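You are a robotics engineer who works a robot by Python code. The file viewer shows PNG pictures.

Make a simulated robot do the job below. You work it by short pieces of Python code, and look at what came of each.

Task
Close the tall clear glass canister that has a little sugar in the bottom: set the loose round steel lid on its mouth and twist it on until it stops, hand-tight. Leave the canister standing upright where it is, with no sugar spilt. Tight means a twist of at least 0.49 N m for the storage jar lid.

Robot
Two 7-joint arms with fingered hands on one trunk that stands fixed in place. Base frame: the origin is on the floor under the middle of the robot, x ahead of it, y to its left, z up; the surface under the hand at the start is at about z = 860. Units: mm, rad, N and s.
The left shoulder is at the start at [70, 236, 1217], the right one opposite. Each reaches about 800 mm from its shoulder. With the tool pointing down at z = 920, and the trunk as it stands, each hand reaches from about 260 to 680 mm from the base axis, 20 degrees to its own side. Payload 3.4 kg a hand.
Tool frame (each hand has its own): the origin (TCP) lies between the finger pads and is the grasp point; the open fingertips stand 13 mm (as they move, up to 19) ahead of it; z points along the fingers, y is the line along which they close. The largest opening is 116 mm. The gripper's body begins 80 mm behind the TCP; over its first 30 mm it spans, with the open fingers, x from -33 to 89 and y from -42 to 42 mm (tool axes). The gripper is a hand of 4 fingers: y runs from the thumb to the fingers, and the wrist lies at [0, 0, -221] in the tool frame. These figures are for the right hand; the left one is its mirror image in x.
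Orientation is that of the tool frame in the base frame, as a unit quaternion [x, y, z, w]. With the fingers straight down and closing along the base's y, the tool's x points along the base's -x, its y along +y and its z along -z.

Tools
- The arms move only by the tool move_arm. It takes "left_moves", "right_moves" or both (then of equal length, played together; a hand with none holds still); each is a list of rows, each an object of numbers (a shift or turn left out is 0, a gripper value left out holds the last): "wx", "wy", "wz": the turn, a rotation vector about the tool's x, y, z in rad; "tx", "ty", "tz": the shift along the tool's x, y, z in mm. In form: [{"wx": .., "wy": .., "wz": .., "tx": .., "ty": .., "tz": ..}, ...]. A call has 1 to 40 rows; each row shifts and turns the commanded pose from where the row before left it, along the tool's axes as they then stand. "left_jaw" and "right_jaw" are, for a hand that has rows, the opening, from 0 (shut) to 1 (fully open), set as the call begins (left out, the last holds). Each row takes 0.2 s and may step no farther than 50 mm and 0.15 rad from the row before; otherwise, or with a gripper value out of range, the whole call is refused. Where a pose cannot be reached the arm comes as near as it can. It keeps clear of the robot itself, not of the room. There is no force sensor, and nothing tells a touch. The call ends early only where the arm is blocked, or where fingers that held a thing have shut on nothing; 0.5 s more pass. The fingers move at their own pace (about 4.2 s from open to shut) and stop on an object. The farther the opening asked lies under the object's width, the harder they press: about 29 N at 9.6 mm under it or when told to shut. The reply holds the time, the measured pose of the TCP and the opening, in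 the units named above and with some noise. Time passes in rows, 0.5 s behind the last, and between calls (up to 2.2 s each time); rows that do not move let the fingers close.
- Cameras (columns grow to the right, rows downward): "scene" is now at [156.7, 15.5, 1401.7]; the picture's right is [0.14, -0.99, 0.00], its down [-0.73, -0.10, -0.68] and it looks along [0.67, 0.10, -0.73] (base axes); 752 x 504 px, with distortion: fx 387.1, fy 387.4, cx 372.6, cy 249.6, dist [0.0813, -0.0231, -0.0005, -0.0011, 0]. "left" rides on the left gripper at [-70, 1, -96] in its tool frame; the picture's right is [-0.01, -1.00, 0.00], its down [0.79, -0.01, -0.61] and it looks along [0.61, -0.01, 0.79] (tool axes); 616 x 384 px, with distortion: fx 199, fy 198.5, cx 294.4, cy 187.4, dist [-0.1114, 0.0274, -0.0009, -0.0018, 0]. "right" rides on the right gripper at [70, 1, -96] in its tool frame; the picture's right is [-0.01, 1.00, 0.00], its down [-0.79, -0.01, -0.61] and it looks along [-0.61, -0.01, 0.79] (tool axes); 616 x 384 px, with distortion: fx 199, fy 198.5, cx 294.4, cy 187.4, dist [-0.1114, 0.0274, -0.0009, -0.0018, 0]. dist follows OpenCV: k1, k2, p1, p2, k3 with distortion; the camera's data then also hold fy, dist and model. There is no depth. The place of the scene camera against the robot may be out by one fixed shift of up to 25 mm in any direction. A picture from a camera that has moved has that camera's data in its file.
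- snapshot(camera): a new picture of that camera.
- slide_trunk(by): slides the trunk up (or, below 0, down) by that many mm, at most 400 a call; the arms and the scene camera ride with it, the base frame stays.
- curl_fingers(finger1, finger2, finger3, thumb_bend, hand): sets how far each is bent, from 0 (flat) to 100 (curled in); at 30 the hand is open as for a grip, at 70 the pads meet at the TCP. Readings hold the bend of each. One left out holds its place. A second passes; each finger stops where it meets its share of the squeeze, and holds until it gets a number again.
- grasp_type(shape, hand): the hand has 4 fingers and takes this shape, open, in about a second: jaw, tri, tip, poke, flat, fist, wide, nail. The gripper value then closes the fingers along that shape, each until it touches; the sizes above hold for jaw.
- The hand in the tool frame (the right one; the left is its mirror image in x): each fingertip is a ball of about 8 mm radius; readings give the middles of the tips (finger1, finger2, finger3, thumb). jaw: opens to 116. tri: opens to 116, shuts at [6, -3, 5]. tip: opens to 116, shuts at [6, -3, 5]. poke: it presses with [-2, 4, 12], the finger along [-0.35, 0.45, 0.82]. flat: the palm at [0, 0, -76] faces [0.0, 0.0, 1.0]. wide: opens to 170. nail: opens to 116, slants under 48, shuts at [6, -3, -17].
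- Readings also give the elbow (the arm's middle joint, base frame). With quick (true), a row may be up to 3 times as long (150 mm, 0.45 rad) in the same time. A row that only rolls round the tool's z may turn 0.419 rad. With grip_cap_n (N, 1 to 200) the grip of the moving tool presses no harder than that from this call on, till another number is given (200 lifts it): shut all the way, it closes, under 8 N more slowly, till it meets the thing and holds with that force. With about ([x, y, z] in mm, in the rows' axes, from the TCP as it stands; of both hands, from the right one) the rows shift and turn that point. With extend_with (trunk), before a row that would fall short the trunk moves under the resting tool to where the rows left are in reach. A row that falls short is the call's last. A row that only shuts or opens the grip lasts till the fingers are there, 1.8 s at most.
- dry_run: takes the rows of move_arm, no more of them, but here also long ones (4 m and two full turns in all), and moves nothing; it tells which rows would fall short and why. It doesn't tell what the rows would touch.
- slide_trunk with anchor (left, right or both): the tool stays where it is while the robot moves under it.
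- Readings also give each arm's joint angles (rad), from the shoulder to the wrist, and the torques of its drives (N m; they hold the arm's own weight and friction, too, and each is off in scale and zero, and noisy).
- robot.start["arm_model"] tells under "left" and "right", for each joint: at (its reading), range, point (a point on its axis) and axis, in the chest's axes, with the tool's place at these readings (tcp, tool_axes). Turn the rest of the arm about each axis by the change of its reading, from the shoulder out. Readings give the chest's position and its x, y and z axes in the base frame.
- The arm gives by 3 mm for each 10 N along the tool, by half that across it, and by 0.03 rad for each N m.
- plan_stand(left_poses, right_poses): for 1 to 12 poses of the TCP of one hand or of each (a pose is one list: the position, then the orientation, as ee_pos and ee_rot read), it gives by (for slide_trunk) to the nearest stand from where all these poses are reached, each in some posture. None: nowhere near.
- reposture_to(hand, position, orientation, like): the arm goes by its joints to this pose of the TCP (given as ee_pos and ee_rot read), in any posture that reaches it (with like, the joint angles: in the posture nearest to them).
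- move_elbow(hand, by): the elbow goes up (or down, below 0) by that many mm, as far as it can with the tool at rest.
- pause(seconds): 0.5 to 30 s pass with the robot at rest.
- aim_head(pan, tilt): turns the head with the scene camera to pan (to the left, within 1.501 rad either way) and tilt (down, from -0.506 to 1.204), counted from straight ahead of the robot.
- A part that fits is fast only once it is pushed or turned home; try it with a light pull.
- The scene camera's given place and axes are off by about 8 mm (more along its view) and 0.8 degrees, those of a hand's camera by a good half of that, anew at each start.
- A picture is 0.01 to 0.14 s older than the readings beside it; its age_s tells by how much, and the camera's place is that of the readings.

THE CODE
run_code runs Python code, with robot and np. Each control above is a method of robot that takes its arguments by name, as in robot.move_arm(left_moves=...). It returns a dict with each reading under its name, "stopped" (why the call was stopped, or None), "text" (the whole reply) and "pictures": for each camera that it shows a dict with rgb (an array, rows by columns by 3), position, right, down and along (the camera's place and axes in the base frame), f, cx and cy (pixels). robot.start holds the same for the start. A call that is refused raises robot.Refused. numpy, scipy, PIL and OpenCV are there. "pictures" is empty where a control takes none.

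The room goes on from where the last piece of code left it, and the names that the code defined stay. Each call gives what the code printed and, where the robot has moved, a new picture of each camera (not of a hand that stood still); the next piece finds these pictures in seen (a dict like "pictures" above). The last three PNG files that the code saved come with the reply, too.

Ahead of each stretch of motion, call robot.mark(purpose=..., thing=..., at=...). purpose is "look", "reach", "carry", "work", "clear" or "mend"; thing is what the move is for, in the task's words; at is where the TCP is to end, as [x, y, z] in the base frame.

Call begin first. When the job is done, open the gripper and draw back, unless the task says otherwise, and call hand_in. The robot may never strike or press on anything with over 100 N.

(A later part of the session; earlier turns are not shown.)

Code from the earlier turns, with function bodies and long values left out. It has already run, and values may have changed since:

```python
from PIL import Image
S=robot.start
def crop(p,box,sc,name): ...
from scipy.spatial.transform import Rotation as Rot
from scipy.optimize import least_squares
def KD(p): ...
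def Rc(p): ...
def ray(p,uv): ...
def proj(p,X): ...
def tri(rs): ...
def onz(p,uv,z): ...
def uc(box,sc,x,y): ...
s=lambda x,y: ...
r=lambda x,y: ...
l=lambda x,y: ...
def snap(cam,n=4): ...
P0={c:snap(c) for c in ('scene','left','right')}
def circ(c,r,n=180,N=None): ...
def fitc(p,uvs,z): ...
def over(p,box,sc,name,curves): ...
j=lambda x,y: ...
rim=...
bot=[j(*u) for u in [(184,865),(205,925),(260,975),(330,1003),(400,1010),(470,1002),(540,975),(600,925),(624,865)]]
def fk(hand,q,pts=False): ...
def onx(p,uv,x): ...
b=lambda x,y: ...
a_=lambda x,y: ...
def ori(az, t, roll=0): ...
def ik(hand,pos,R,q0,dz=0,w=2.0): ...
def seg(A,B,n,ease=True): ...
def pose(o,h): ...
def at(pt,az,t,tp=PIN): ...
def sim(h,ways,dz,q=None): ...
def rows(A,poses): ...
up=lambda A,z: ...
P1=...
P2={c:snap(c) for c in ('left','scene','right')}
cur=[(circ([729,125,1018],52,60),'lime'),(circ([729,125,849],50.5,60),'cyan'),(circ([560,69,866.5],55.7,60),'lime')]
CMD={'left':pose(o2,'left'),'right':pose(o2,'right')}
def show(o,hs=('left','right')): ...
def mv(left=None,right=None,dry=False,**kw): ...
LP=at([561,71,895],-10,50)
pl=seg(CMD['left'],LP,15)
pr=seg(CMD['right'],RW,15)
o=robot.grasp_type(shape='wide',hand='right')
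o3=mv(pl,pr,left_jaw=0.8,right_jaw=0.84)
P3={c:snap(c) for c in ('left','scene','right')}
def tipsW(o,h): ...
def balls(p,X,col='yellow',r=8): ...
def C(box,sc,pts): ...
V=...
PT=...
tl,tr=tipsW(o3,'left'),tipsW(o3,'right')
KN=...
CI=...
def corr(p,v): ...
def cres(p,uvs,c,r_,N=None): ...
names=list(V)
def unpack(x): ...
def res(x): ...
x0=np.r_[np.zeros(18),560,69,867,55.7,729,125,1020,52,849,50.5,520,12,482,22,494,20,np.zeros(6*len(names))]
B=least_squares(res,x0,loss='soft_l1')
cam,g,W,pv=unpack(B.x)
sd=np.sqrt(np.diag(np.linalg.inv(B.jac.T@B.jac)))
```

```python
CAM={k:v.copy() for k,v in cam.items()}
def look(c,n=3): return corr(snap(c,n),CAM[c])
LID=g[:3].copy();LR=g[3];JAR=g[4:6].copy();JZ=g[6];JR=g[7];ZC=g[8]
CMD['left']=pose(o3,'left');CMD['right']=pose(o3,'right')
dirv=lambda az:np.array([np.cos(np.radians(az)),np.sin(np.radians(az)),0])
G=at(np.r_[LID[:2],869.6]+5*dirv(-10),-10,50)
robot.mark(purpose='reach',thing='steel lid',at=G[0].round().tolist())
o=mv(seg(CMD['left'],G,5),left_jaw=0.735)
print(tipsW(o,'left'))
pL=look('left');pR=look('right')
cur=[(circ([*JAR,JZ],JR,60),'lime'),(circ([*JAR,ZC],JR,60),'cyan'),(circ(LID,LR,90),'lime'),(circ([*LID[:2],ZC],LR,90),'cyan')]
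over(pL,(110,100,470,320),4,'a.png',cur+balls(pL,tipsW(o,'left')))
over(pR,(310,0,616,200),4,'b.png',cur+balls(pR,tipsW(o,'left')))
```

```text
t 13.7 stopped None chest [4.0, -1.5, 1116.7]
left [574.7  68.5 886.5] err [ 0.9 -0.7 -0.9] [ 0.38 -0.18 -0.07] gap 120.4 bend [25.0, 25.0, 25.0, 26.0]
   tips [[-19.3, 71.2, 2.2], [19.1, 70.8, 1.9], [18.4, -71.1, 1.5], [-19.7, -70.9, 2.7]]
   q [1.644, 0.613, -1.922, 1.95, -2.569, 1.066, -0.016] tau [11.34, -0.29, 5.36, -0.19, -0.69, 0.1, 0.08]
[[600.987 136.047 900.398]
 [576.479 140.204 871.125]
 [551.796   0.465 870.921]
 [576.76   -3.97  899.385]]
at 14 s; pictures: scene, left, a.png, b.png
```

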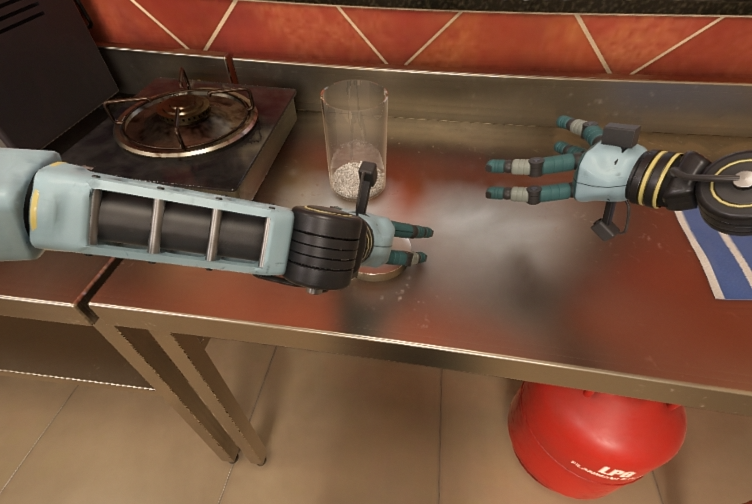

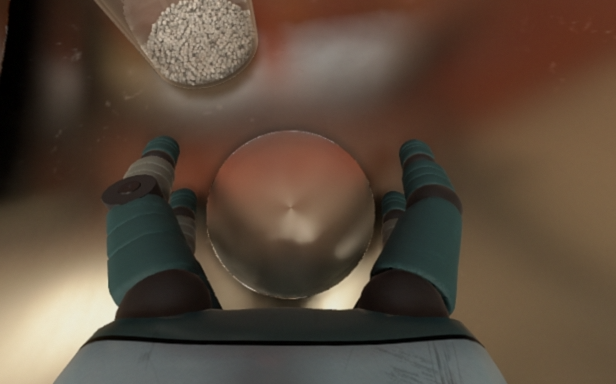

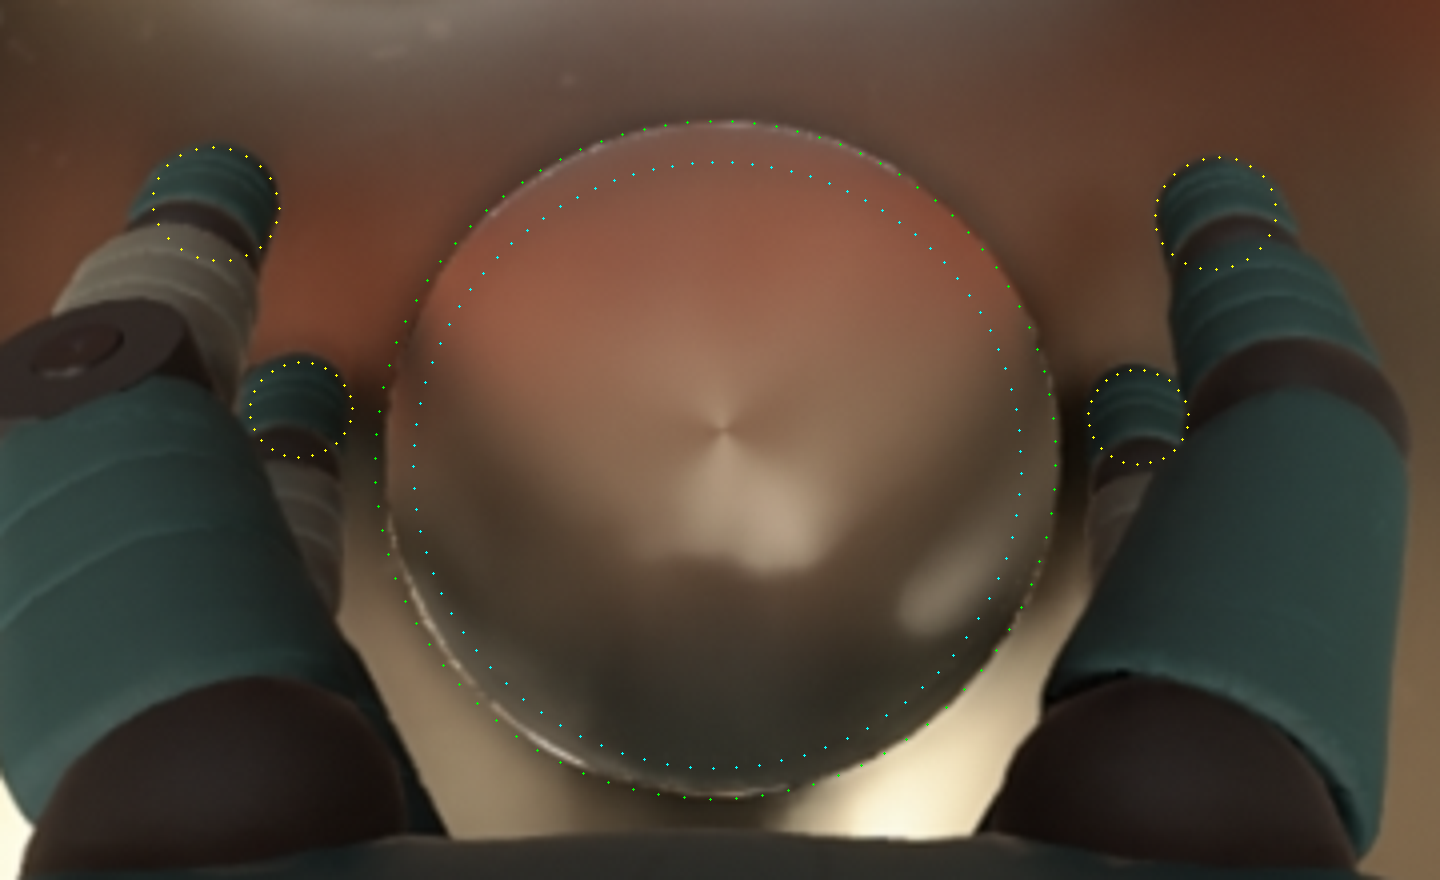

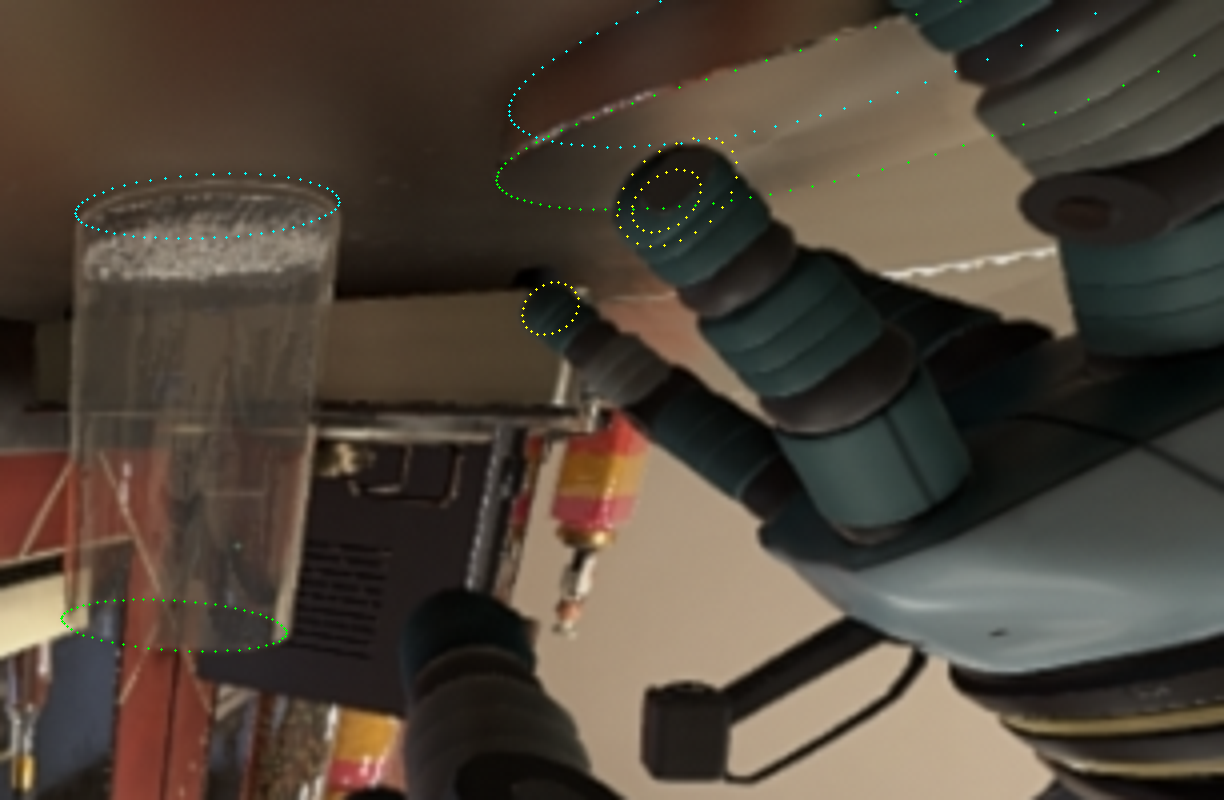

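```python
o=mv([CMD['left']]*3,left_jaw=0.60)
print(tipsW(o,'left'))
pL=look('left');pR=look('right')
over(pL,(110,100,470,320),4,'a.png',cur+balls(pL,tipsW(o,'left')))
over(pR,(310,0,616,200),4,'b.png',cur+balls(pR,tipsW(o,'left')))
```

```text
t 16.2 stopped None chest [3.8, -1.6, 1116.7]
left [574.5  68.5 886.6] err [ 0.7 -0.7 -0.8] [ 0.18 -0.01 -0.17] gap 102.5 bend [35.0, 34.0, 33.0, 35.0]
   tips [[-19.3, 58.5, 5.6], [19.7, 61.6, 4.1], [18.9, -61.6, 3.7], [-18.7, -59.0, 4.7]]
   q [1.644, 0.614, -1.922, 1.951, -2.569, 1.066, -0.016] tau [11.59, -0.08, 5.52, -0.21, -0.52, 0.35, 0.05]
[[601.258 123.098 897.964]
 [576.003 130.87  869.074]
 [554.461   9.566 869.551]
 [579.46    7.633 897.709]]
at 16 s; pictures: scene, left, a.png, b.png
```

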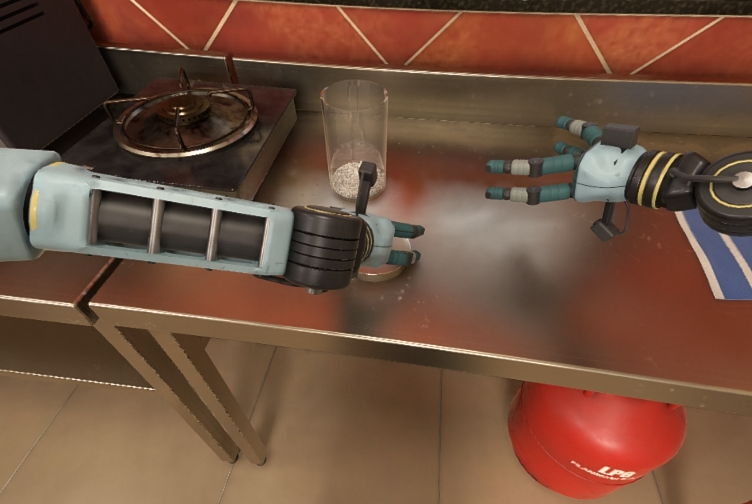

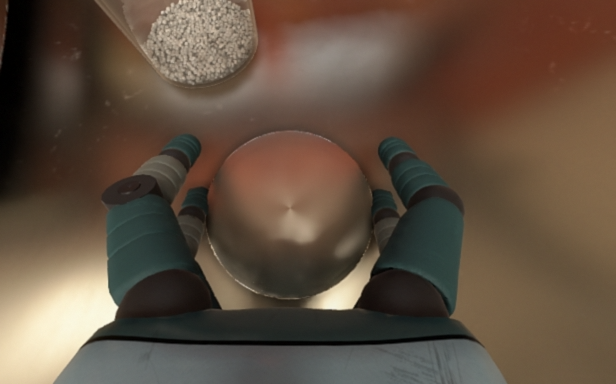

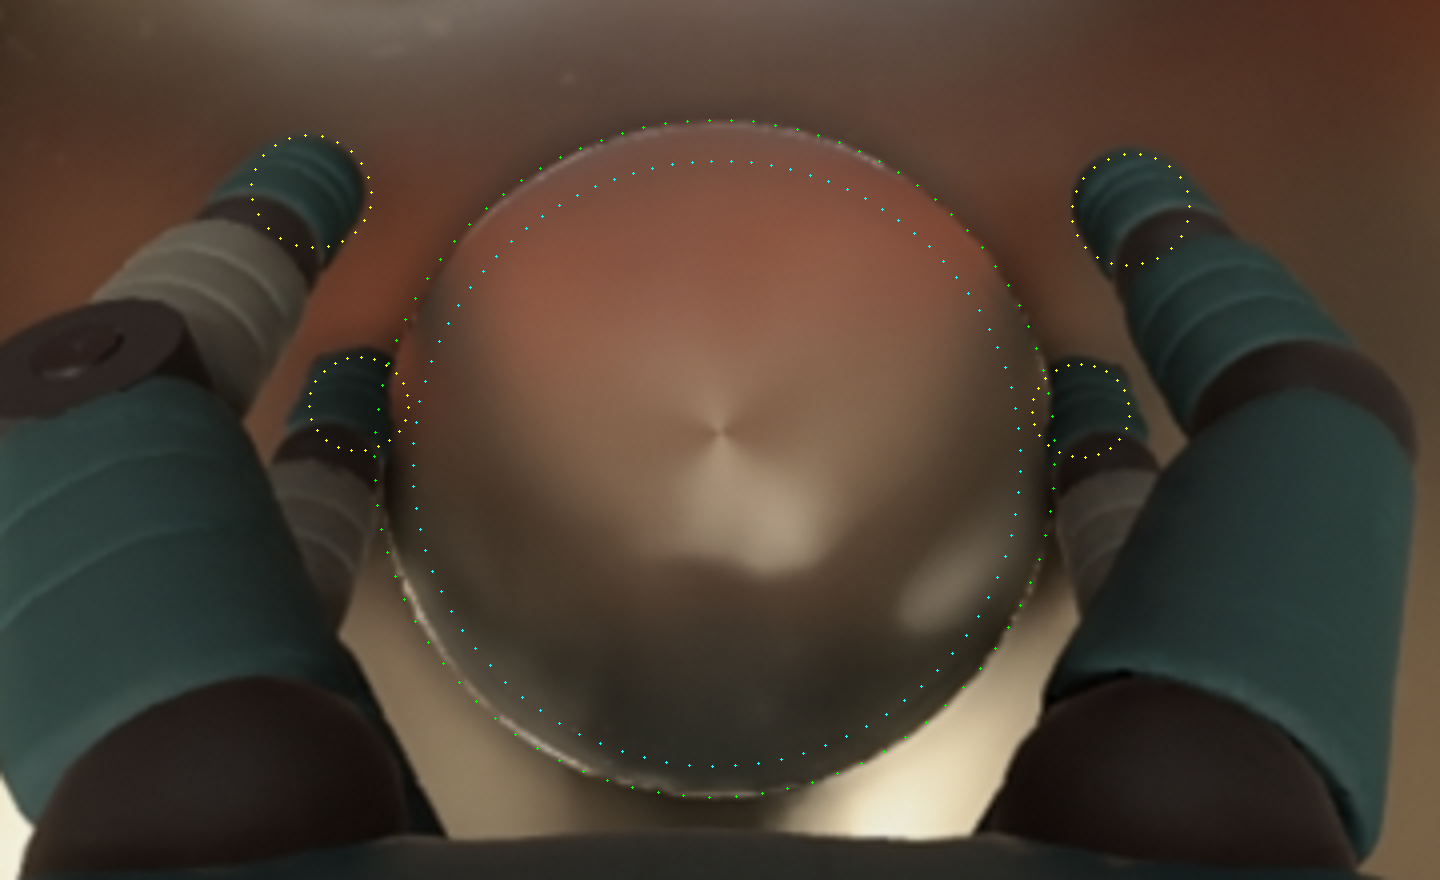

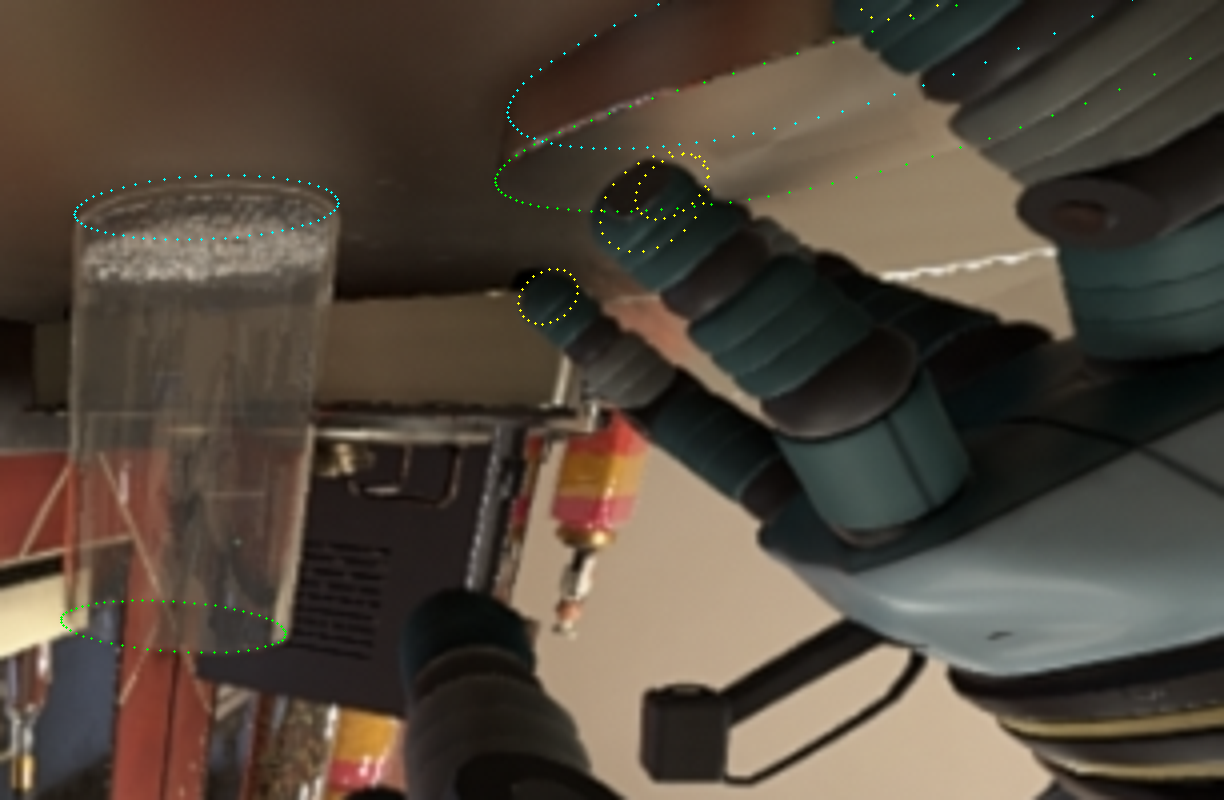

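```python
oG=o;pG=pL
pp,RR=pose(oG,'left')
c_seen=onz(pG,uc((110,100),4,721,432),LID[2]);print(c_seen)
LT=RR.T@(c_seen-pp);NT=RR.T@np.array([0,0,1.]);print(LT,NT)
T=up(CMD['left'],25)
robot.mark(purpose='carry',thing='steel lid',at=T[0].round().tolist())
o=mv([CMD['left']]*2+seg(CMD['left'],T,4),left_jaw=0.57)
def lidcur(o):
    pp,RR=pose(o,'left');c=pp+RR@LT;n=RR@NT
    return [(circ(c,LR,90,n),'lime'),(circ(c-16*n,LR,90,n),'cyan')]
pL=look('left');pR=look('right')
over(pL,(110,100,470,320),4,'a.png',lidcur(o)+balls(pL,tipsW(o,'left')))
over(pR,(310,0,616,200),4,'b.png',lidcur(o)+balls(pR,tipsW(o,'left')))
```

```text
[560.533  70.716 876.065]
[17.159 -0.317 -4.053] [-0.766  0.003 -0.643]
t 18.2 stopped None chest [3.5, -0.9, 1113.7]
left [574.8  66.2 911.2] err [ 1.  -3.  -1.2] [ 0.34 -0.02 -0.22] gap 97.0 bend [37.0, 34.0, 34.0, 37.0]
   tips [[-19.1, 55.9, 4.9], [18.6, 59.9, 3.9], [19.2, -59.7, 3.7], [-19.3, -56.0, 4.9]]
   q [1.717, 0.621, -1.913, 1.974, -2.487, 1.08, -0.042] tau [11.88, -0.24, 6.25, -0.12, -0.54, 0.21, 0.06]
at 18 s; pictures: scene, left, a.png, b.png
```

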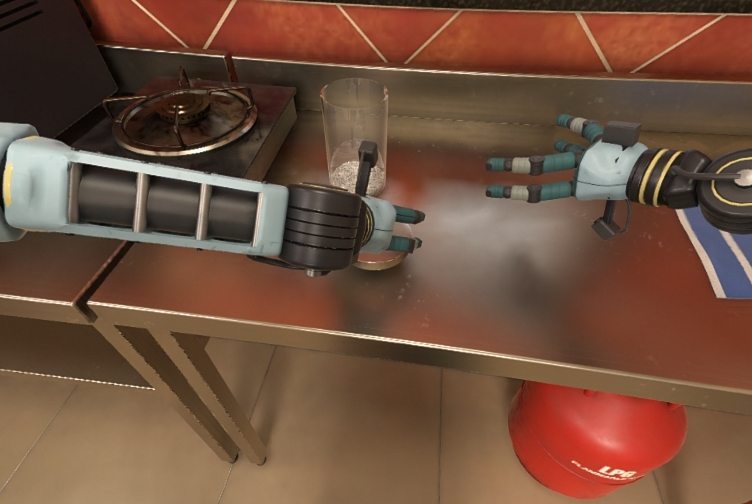

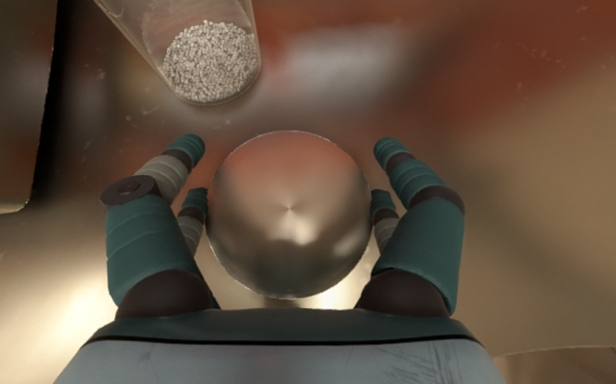

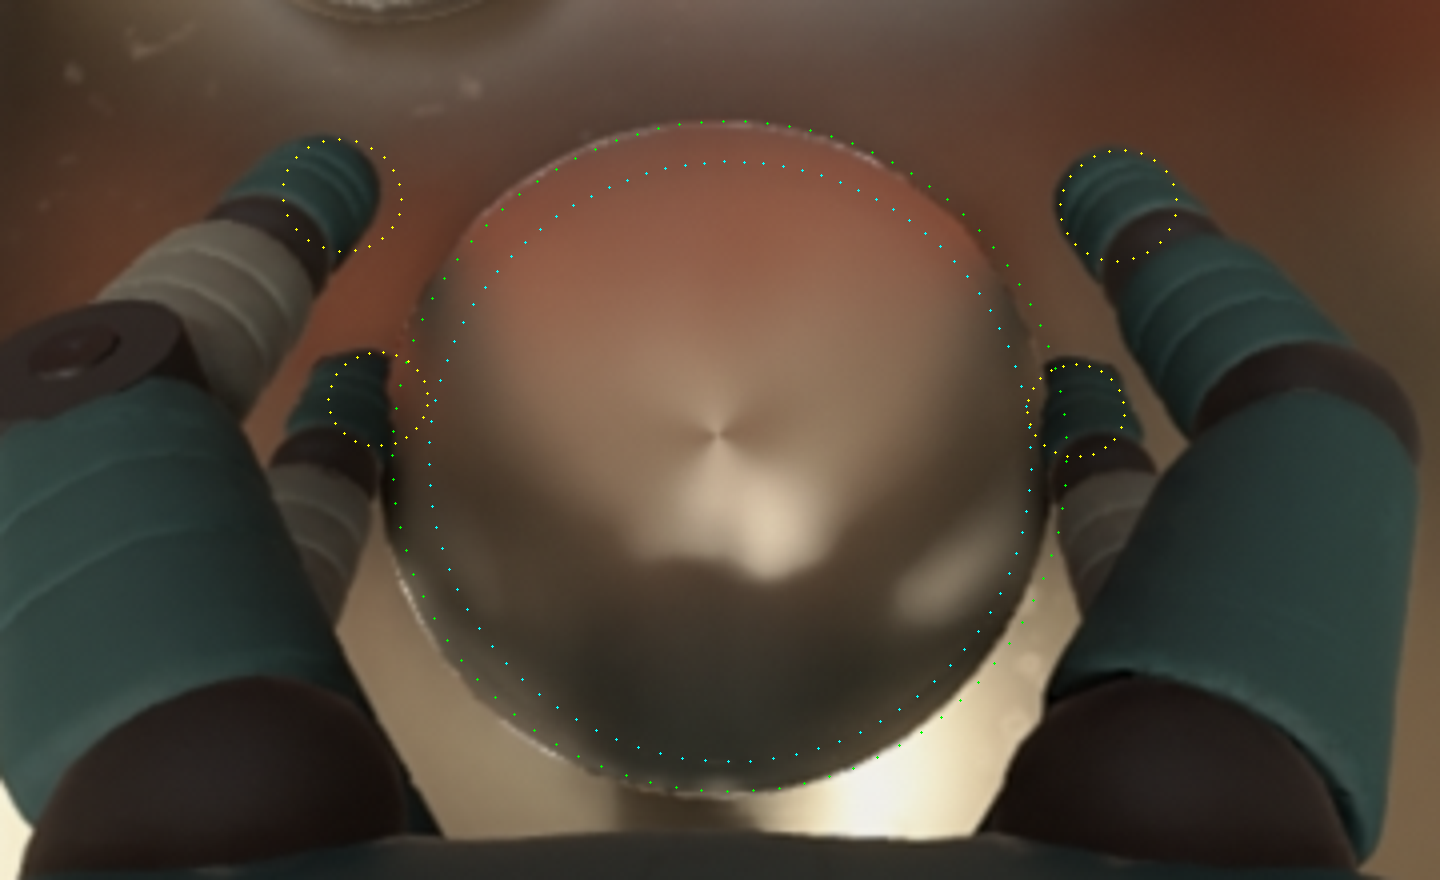

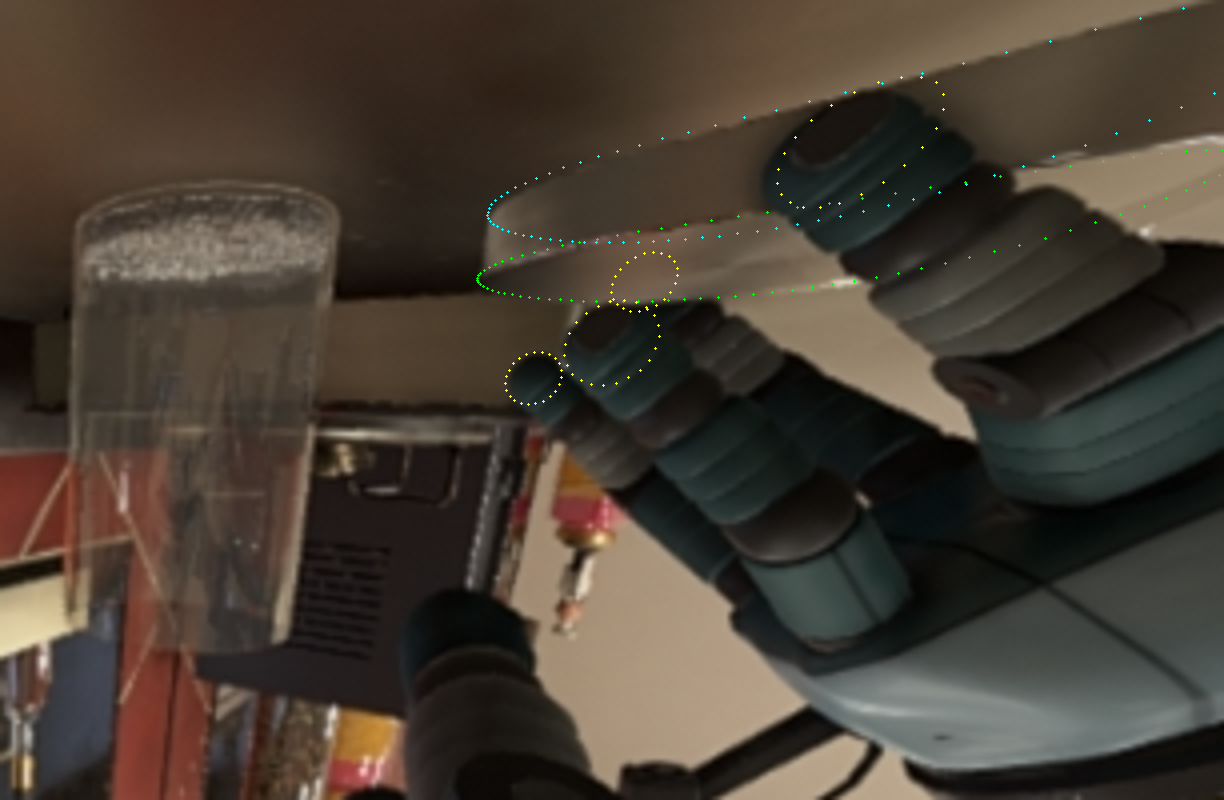

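```python
def bez(Ps,u): Ps=np.array(Ps,float);return (1-u)**3*Ps[0]+3*u*(1-u)**2*Ps[1]+3*u*u*(1-u)*Ps[2]+u**3*Ps[3]
sm=lambda u:(lambda v:0.3*v+0.7*(3*v*v-2*v**3))(min(max(u,0),1))
def handpts(h,gap):
    m=1 if h=='right' else -1;pts=[];y=gap/2+8;z=5-max(0,y-62)*.45
    for x in (-19,19):
        for sg in (-1,1):
            a,b_,c=np.array([x,sg*y,z]),np.array([x,sg*57,-50]),np.array([x,sg*25,-85])
            pts+=[np.r_[a+(b_-a)*u,8+4*u] for u in np.linspace(0,1,8)]+[np.r_[b_+(c-b_)*u,12] for u in np.linspace(0,1,6)]
    pts+=[np.r_[x,y_,z_,15] for x in(-18,0,18) for y_ in(-27,0,27) for z_ in(-91,-110)]
    pts+=[np.r_[m*75,0,-102,20],np.r_[-m*40,0,-125,22],np.r_[0,0,-160,42],np.r_[0,0,-221,60]]
    return np.array(pts)
def W_(A,pts): return np.c_[pts[:,:3]@A[1].T+A[0],pts[:,3]]
def dist(a,b_): return (np.linalg.norm(a[:,None,:3]-b_[None,:,:3],axis=2)-a[:,None,3]-b_[None,:,3]).min()
def djar(a):
    dr=np.linalg.norm(a[:,:2]-JAR,axis=1)-JR;dh=a[:,2]-JZ
    return (np.where((dr>0)&(dh>0),np.hypot(dr,dh),np.maximum(dr,dh))-a[:,3]).min()
lidpts=np.c_[circ(LT-8*NT,LR-6,36,NT),np.full(36,9)]
c0=CMD['left'][0]+CMD['left'][1]@LT
n=22;pl=[];pr=[]
RG=at([*JAR,942],40,75,[0,0,-3])
for i in range(1,n+1):
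    u=sm(i/18);pl.append(at(bez([c0,[560,70,1060],[610,88,1095],[*JAR,1058]],u),-10+40*u**1.5,50,LT))
    v=sm((i-3)/19);pr.append((bez([CMD['right'][0],[635,-40,960],[625,42,943],RG[0]],v),ori(50-10*v,75)))
for A,Bq in zip(pl,pr):
    a=W_(A,np.r_[handpts('left',105),lidpts]);b_=W_(Bq,handpts('right',142))
    print(A[0].round(),Bq[0].round(),round(dist(a,b_)),round(djar(a)),round(djar(b_)),round((b_[:,2]-b_[:,3]).min()))
mv(pl,pr,dry=True)
for az in (30,10,-10,-30,-52): print(az,dist(W_(at([*JAR,1027],az,50,LT),handpts('left',125)),W_(RG,handpts('right',99))))
```

```text
[574.  69. 923.] [ 655. -126.  987.] 79 65 178 921
[574.  69. 938.] [ 655. -126.  987.] 75 64 178 921
[575.  70. 957.] [ 655. -126.  987.] 73 63 178 921
[578.  71. 977.] [ 653. -121.  986.] 63 61 174 920
[581.  72. 998.] [ 652. -113.  983.] 54 57 168 917
[ 586.   74. 1018.] [ 649. -102.  980.] 49 52 160 914
[ 593.   77. 1036.] [647. -90. 976.] 41 45 151 910
[ 602.   81. 1051.] [645. -75. 972.] 43 36 141 906
[ 613.   85. 1064.] [643. -60. 968.] 53 29 131 902
[ 626.   90. 1073.] [642. -43. 964.] 61 26 119 898
[ 640.   96. 1079.] [642. -26. 960.] 68 26 108 894
[ 656.  102. 1082.] [644.  -8. 956.] 74 29 96 890
[ 672.  108. 1082.] [647.  10. 953.] 77 29 85 887
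[ 688.  114. 1080.] [652.  27. 950.] 80 27 73 884
[ 703.  120. 1078.] [659.  45. 948.] 81 25 61 882
[ 717.  125. 1074.] [668.  61. 946.] 80 21 50 880
[ 728.  129. 1071.] [678.  76. 944.] 78 18 40 878
[ 735.  132. 1069.] [689.  90. 943.] 74 16 31 877
[ 735.  132. 1069.] [700. 103. 942.] 67 16 24 876
[ 735.  132. 1069.] [710. 113. 942.] 57 16 18 876
[ 735.  132. 1069.] [719. 121. 941.] 46 16 12 875
[ 735.  132. 1069.] [725. 127. 941.] 39 16 8 875
every row is in reach
left fingertips at the last pose, as now bent (base frame): [[720.0, 186.0, 1081.0], [697.0, 177.0, 1052.0], [757.0, 73.0, 1052.0], [776.0, 89.0, 1080.0]]
right fingertips at the last pose, as now bent (base frame): [[668.0, 183.0, 923.0], [675.0, 190.0, 960.0], [777.0, 69.0, 960.0], [769.0, 62.0, 924.0]]
30 33.41155773084435
10 30.592911505048406
-10 25.657839262593775
-30 17.691961487814666
-52 8.576741935404904
at 18 s; pictures: scene
```

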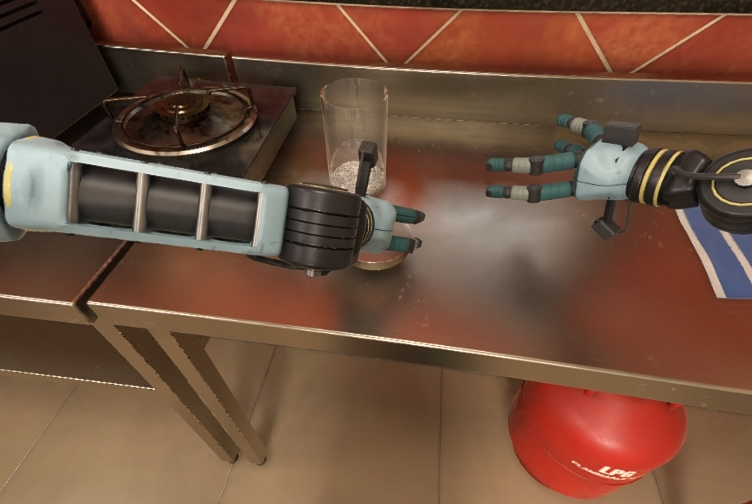

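```python
robot.mark(purpose='carry',thing='steel lid',at=pl[-1][0].round().tolist())
o=mv(pl,pr);o4=o
pL=look('left');pR=look('right');pS=look('scene')
cur=[(circ([*JAR,JZ],JR,90),'red'),(circ([*JAR,ZC+1.5],JR-.9,90),'red')]
over(pL,(110,100,470,320),4,'a.png',cur+lidcur(o)+balls(pL,tipsW(o,'left')))
over(pR,(90,0,510,330),3,'b.png',cur+lidcur(o)+balls(pR,tipsW(o,'left'))+balls(pR,tipsW(o,'right')))
over(pS,(280,20,480,230),5,'c.png',cur+lidcur(o))
```

```text
t 24.2 stopped None chest [4.4, -0.0, 1117.3]
left [ 733.   131.5 1069.6] err [-2.2 -0.5  1.1] [ 0.13 -0.34 -0.17] gap 96.9 bend [37.0, 35.0, 35.0, 37.0]
   tips [[-19.1, 55.9, 4.9], [19.3, 58.6, 3.6], [19.1, -58.4, 4.0], [-19.3, -56.0, 4.9]]
   q [1.843, 0.056, -1.77, 0.791, -2.094, 1.36, -0.262] tau [14.83, 0.7, 3.58, -1.44, -0.66, -0.05, 0.05]
right [723.8 127.6 941. ] err [-1.6  1.1 -0.2] [ 0.26 -0.38  0.18] gap 141.8 bend [16.0, 16.0, 16.0, 31.0]
   tips [[19.3, 78.7, -3.0], [-19.9, 79.2, -3.1], [-18.4, -79.2, -3.0], [18.9, -79.5, -4.3]]
   q [1.155, -0.003, -1.196, 0.86, -2.452, 0.258, 1.908] tau [14.59, -2.69, 4.34, 3.64, -0.12, -0.94, -0.07]
at 24 s; pictures: scene, right, left, a.png, b.png, c.png
```

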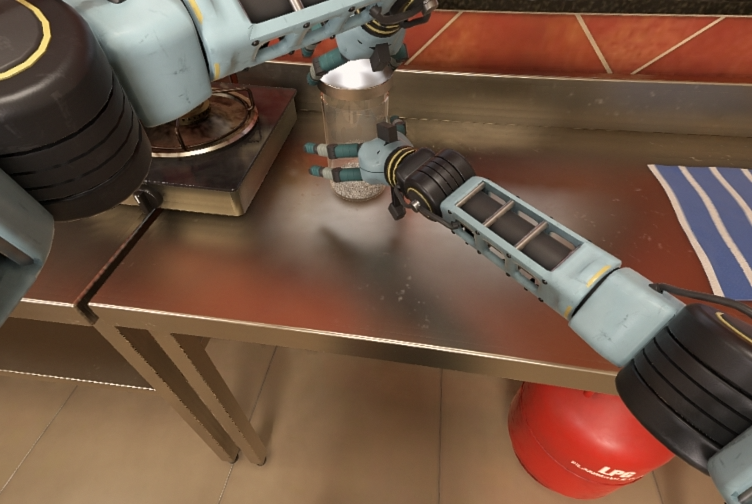

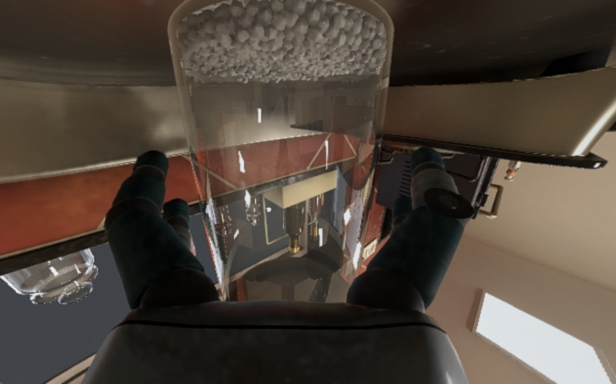

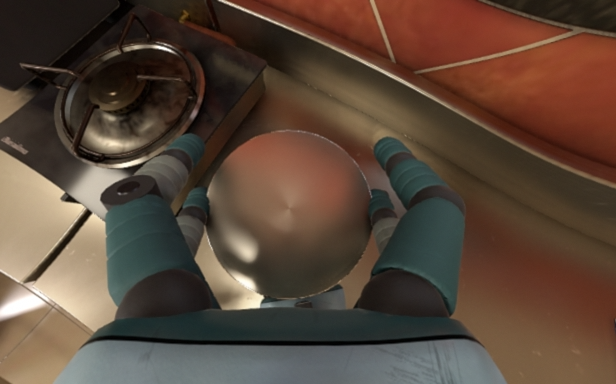

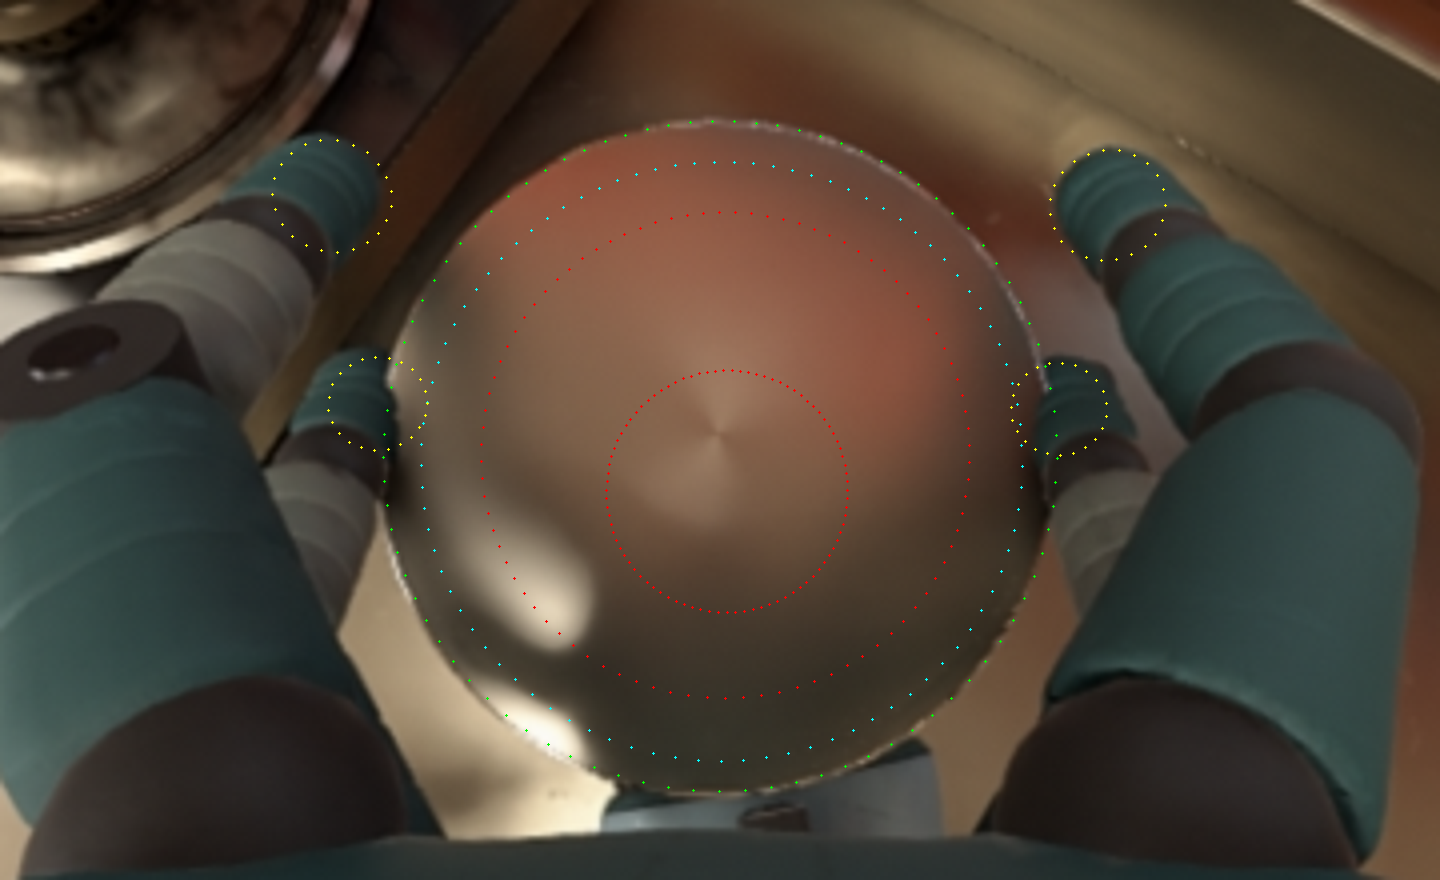

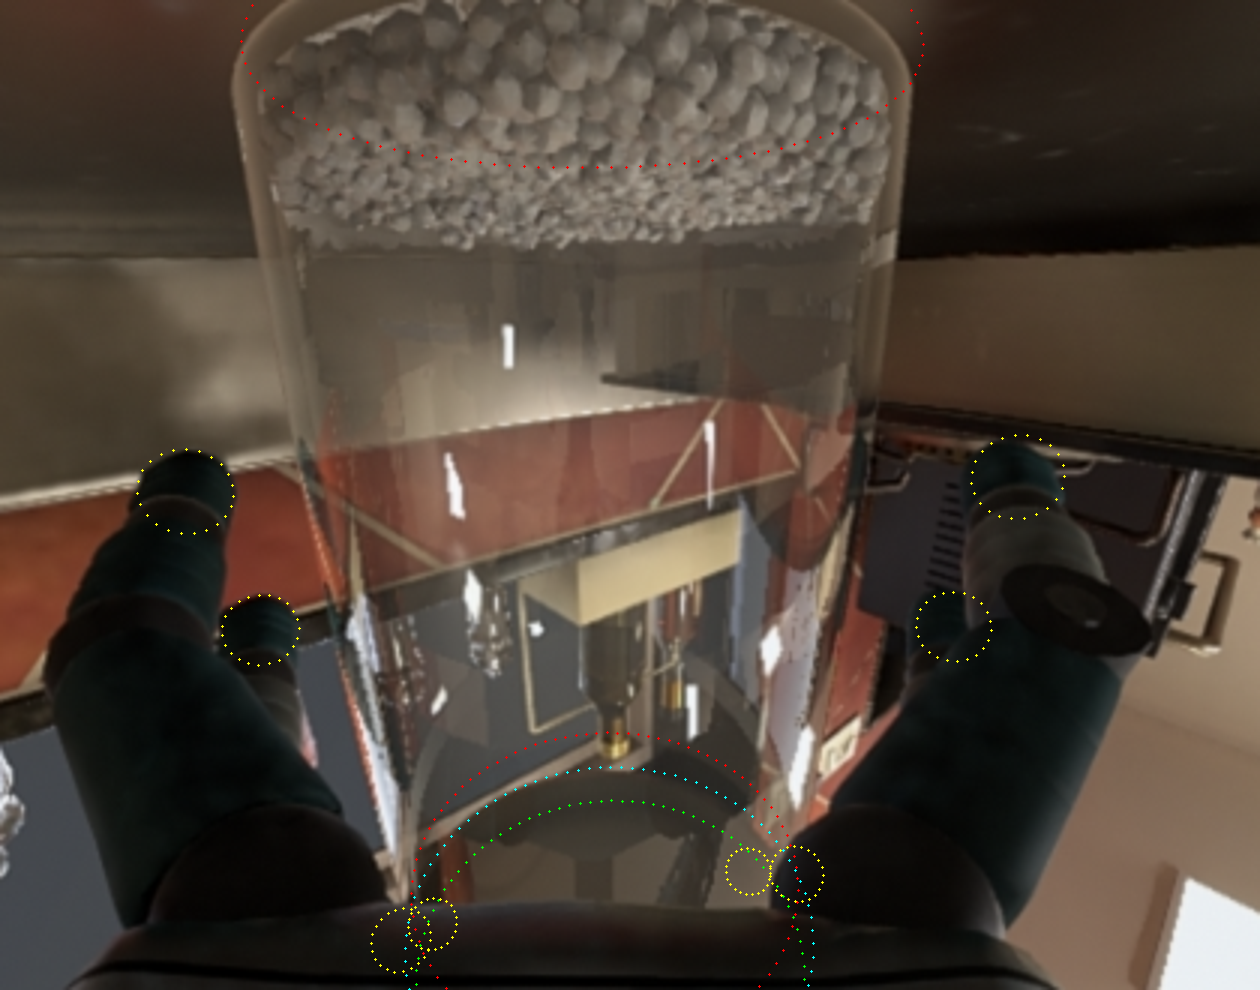

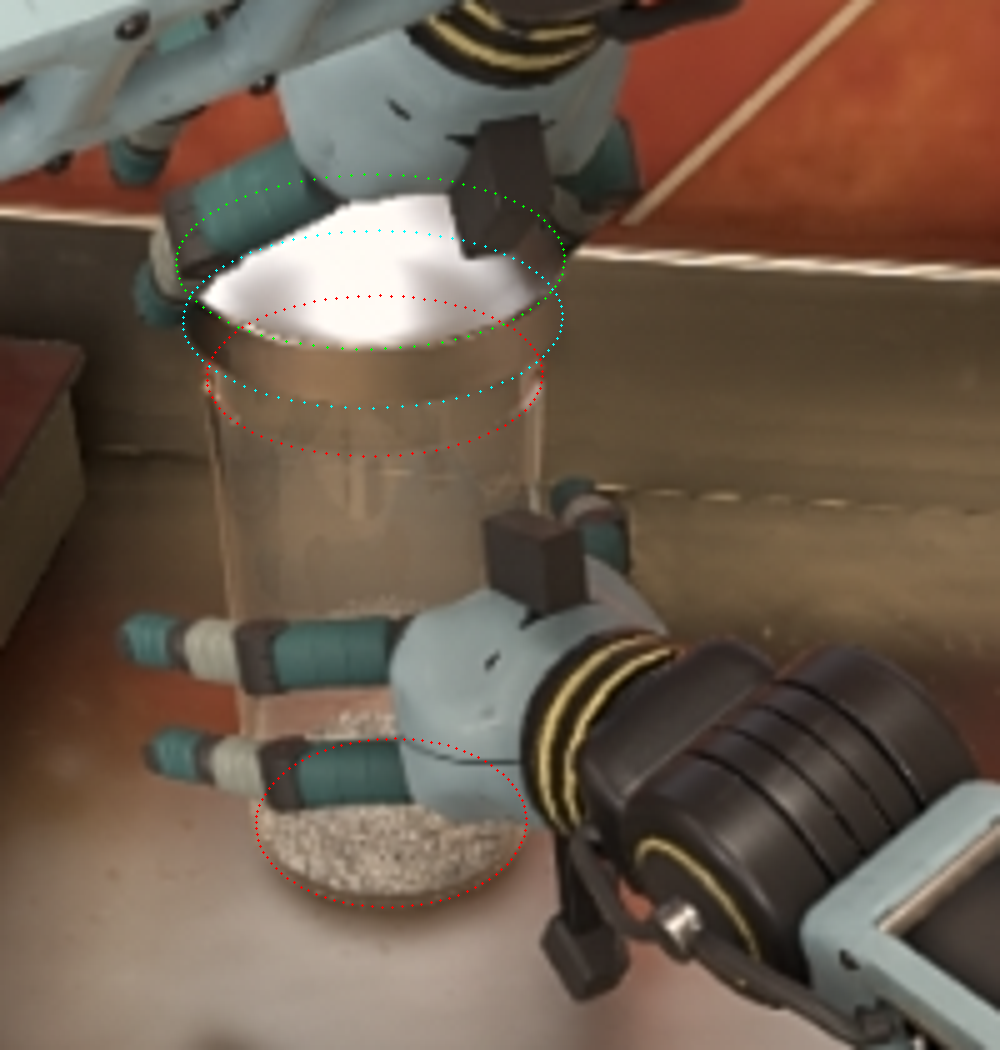

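```python
sil=C((90,0),3,[(232,100),(241,170),(258,260),(277,360),(299,460),(330,590),(912,100),(906,170),(898,260),(886,340),(877,400),(862,510)])
def silfit(p,sil,fixr=None):
    def f(v):
        out=[]
        for u in sil:
            o_,d=ray(p,u);d2=d[:2]/np.linalg.norm(d[:2]);e=v[:2]-o_[:2];out.append(abs(e[0]*d2[1]-e[1]*d2[0])-fixr)
        return out
    r_=least_squares(f,JAR);return r_.x,r_.fun.round(1)
print(silfit(pR,sil,49.6),silfit(pR,sil,50.2))
def campose(p,h): # tool pose from an (uncorrected) camera pose
    p0=P0[h];t0,R0_=pose(S,h);Rct=R0_.T@Rc(p0).T;tc=R0_.T@(p0['position']-t0)
    R=Rc(p).T@Rct.T;R=Rot.from_matrix(R).as_matrix();return p['position']-R@tc,R
for h in('left','right'): print(h,campose(snap(h,6),h)[0],o4[h+'_ee_pos'])
def enh(p,box,sc,name,gam=0.6):
    a=p['rgb'][box[1]:box[3],box[0]:box[2]].astype(float);lo_,hi_=np.percentile(a,[1,95]);a=(np.clip((a-lo_)/(hi_-lo_),0,1)**gam*255).astype(np.uint8)
    im=Image.fromarray(a);im.resize((im.width*sc,im.height*sc),Image.BICUBIC).save(name)
pR=look('right',6);pS=look('scene',6)
enh(pR,(205,225,380,315),8,'a.png');enh(pS,(300,50,410,130),12,'b.png',1)
```

```text
(array([724.352, 123.751]), array([ 0.1,  0.5,  0.3,  0.2, -0.2, -0.8, -0.1,  0.1,  0.3,  0. , -0.2,
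       -0.1])) (array([725.417, 124.578]), array([ 0.1,  0.5,  0.3,  0.2, -0.2, -0.8, -0.1,  0.1,  0.3,  0. , -0.2,
       -0.1]))
left [ 733.178  130.444 1069.874] [733.0, 131.5, 1069.6]
right [723.093 126.181 941.389] [723.8, 127.6, 941.0]
at 24 s; pictures: a.png, b.png
```

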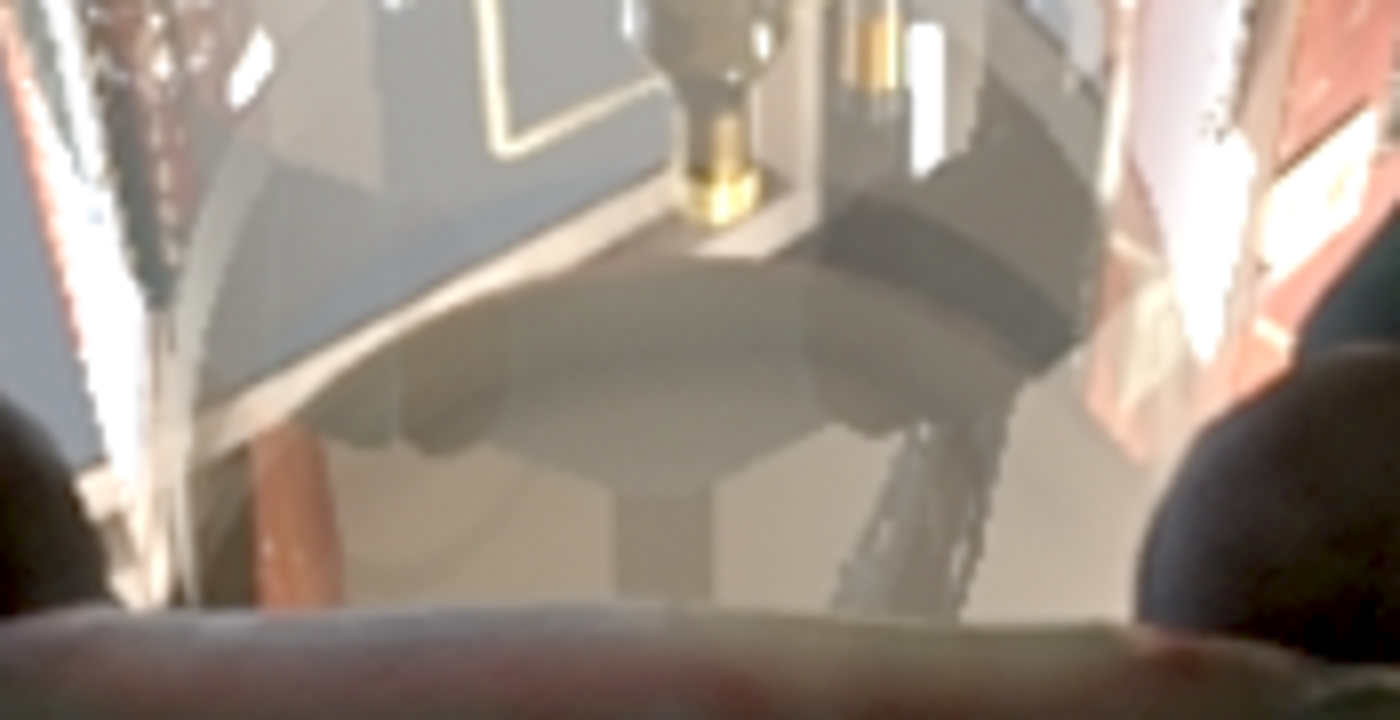

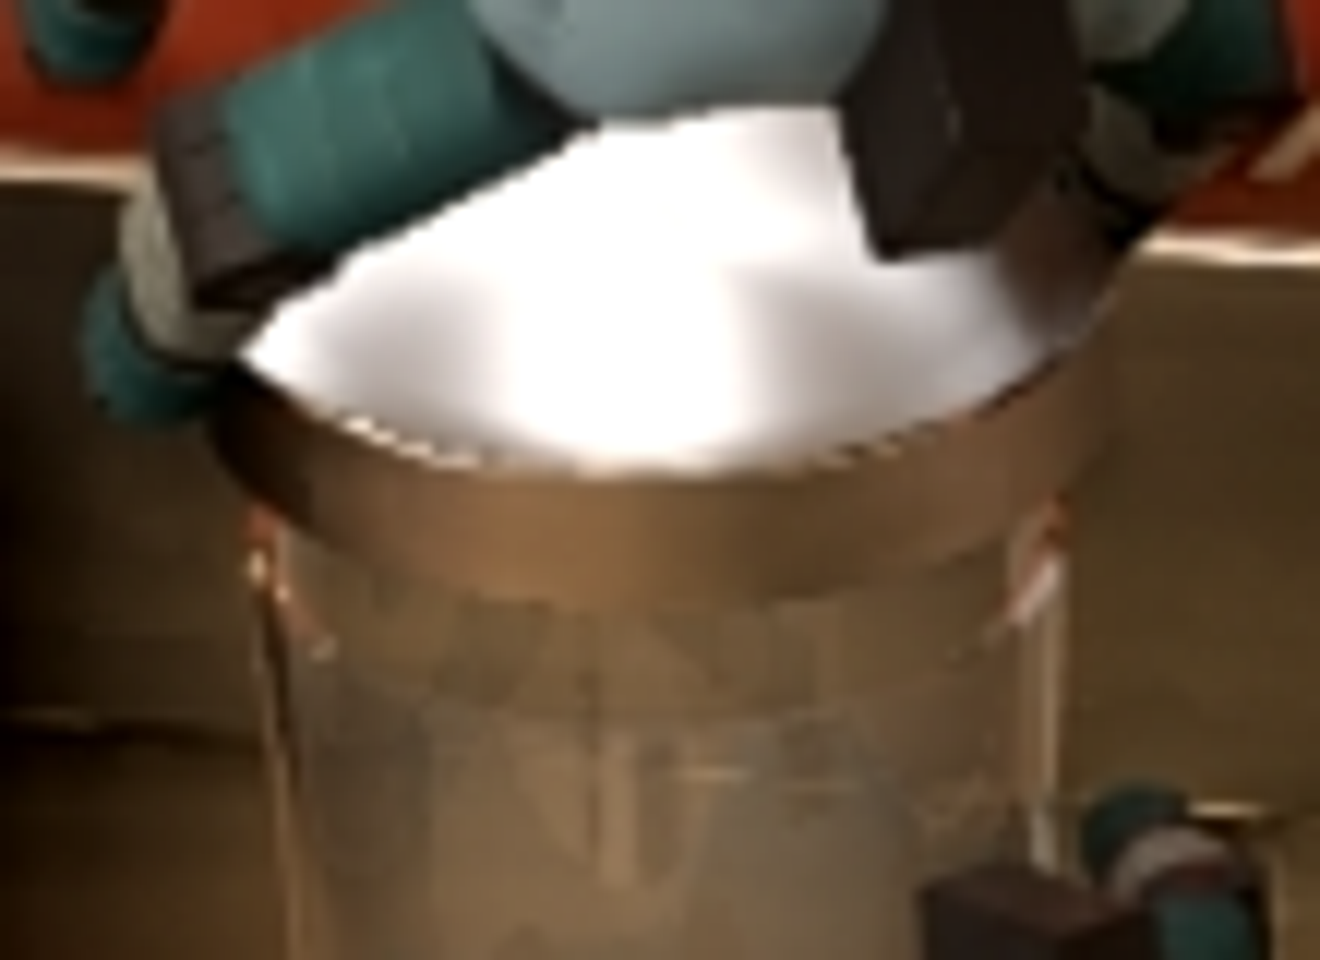

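```python
T=(CMD['right'][0]-2.3*dirv(130)+1.5*dirv(40),CMD['right'][1])
robot.mark(purpose='reach',thing='glass canister',at=T[0].round().tolist())
o=mv(right=seg(CMD['right'],T,3)+[T]*8,right_jaw=0.51);o5=o;show(o,['left'])
pR=look('right',6);pS=look('scene',6);pL=look('left',6)
over(pR,(90,0,510,330),3,'c.png',cur+lidcur(o)+balls(pR,tipsW(o,'right')))
enh(pR,(205,225,380,315),8,'a.png');enh(pS,(300,50,410,130),12,'b.png',1)
```

```text
t 27.7 stopped None chest [3.9, -0.7, 1116.3]
right [727.6 127.3 940.1] err [-0.4  1.6 -1.1] [ 0.29 -0.44  0.21] gap 100.7 bend [38.0, 38.0, 38.0, 36.0]
   tips [[18.5, 55.5, 6.0], [-18.7, 54.5, 6.1], [-19.3, -55.2, 5.4], [19.3, -54.4, 6.1]]
   q [1.173, -0.01, -1.218, 0.831, -2.409, 0.237, 1.887] tau [17.15, -3.68, 5.52, 4.55, -0.26, -1.57, -0.03]
t 27.7 stopped None chest [3.9, -0.7, 1116.3]
left [ 733.5  131.5 1069.4] err [-1.7 -0.5  0.9] [ 0.04 -0.2  -0.09] gap 96.9 bend [37.0, 35.0, 35.0, 37.0]
   tips [[-19.1, 55.9, 4.9], [19.3, 58.6, 3.6], [19.1, -58.4, 4.0], [-19.3, -56.0, 4.9]]
   q [1.845, 0.056, -1.77, 0.792, -2.094, 1.36, -0.26] tau [14.93, 0.94, 3.71, -1.19, -0.7, -0.1, 0.05]
at 28 s; pictures: scene, right, c.png, a.png, b.png
```

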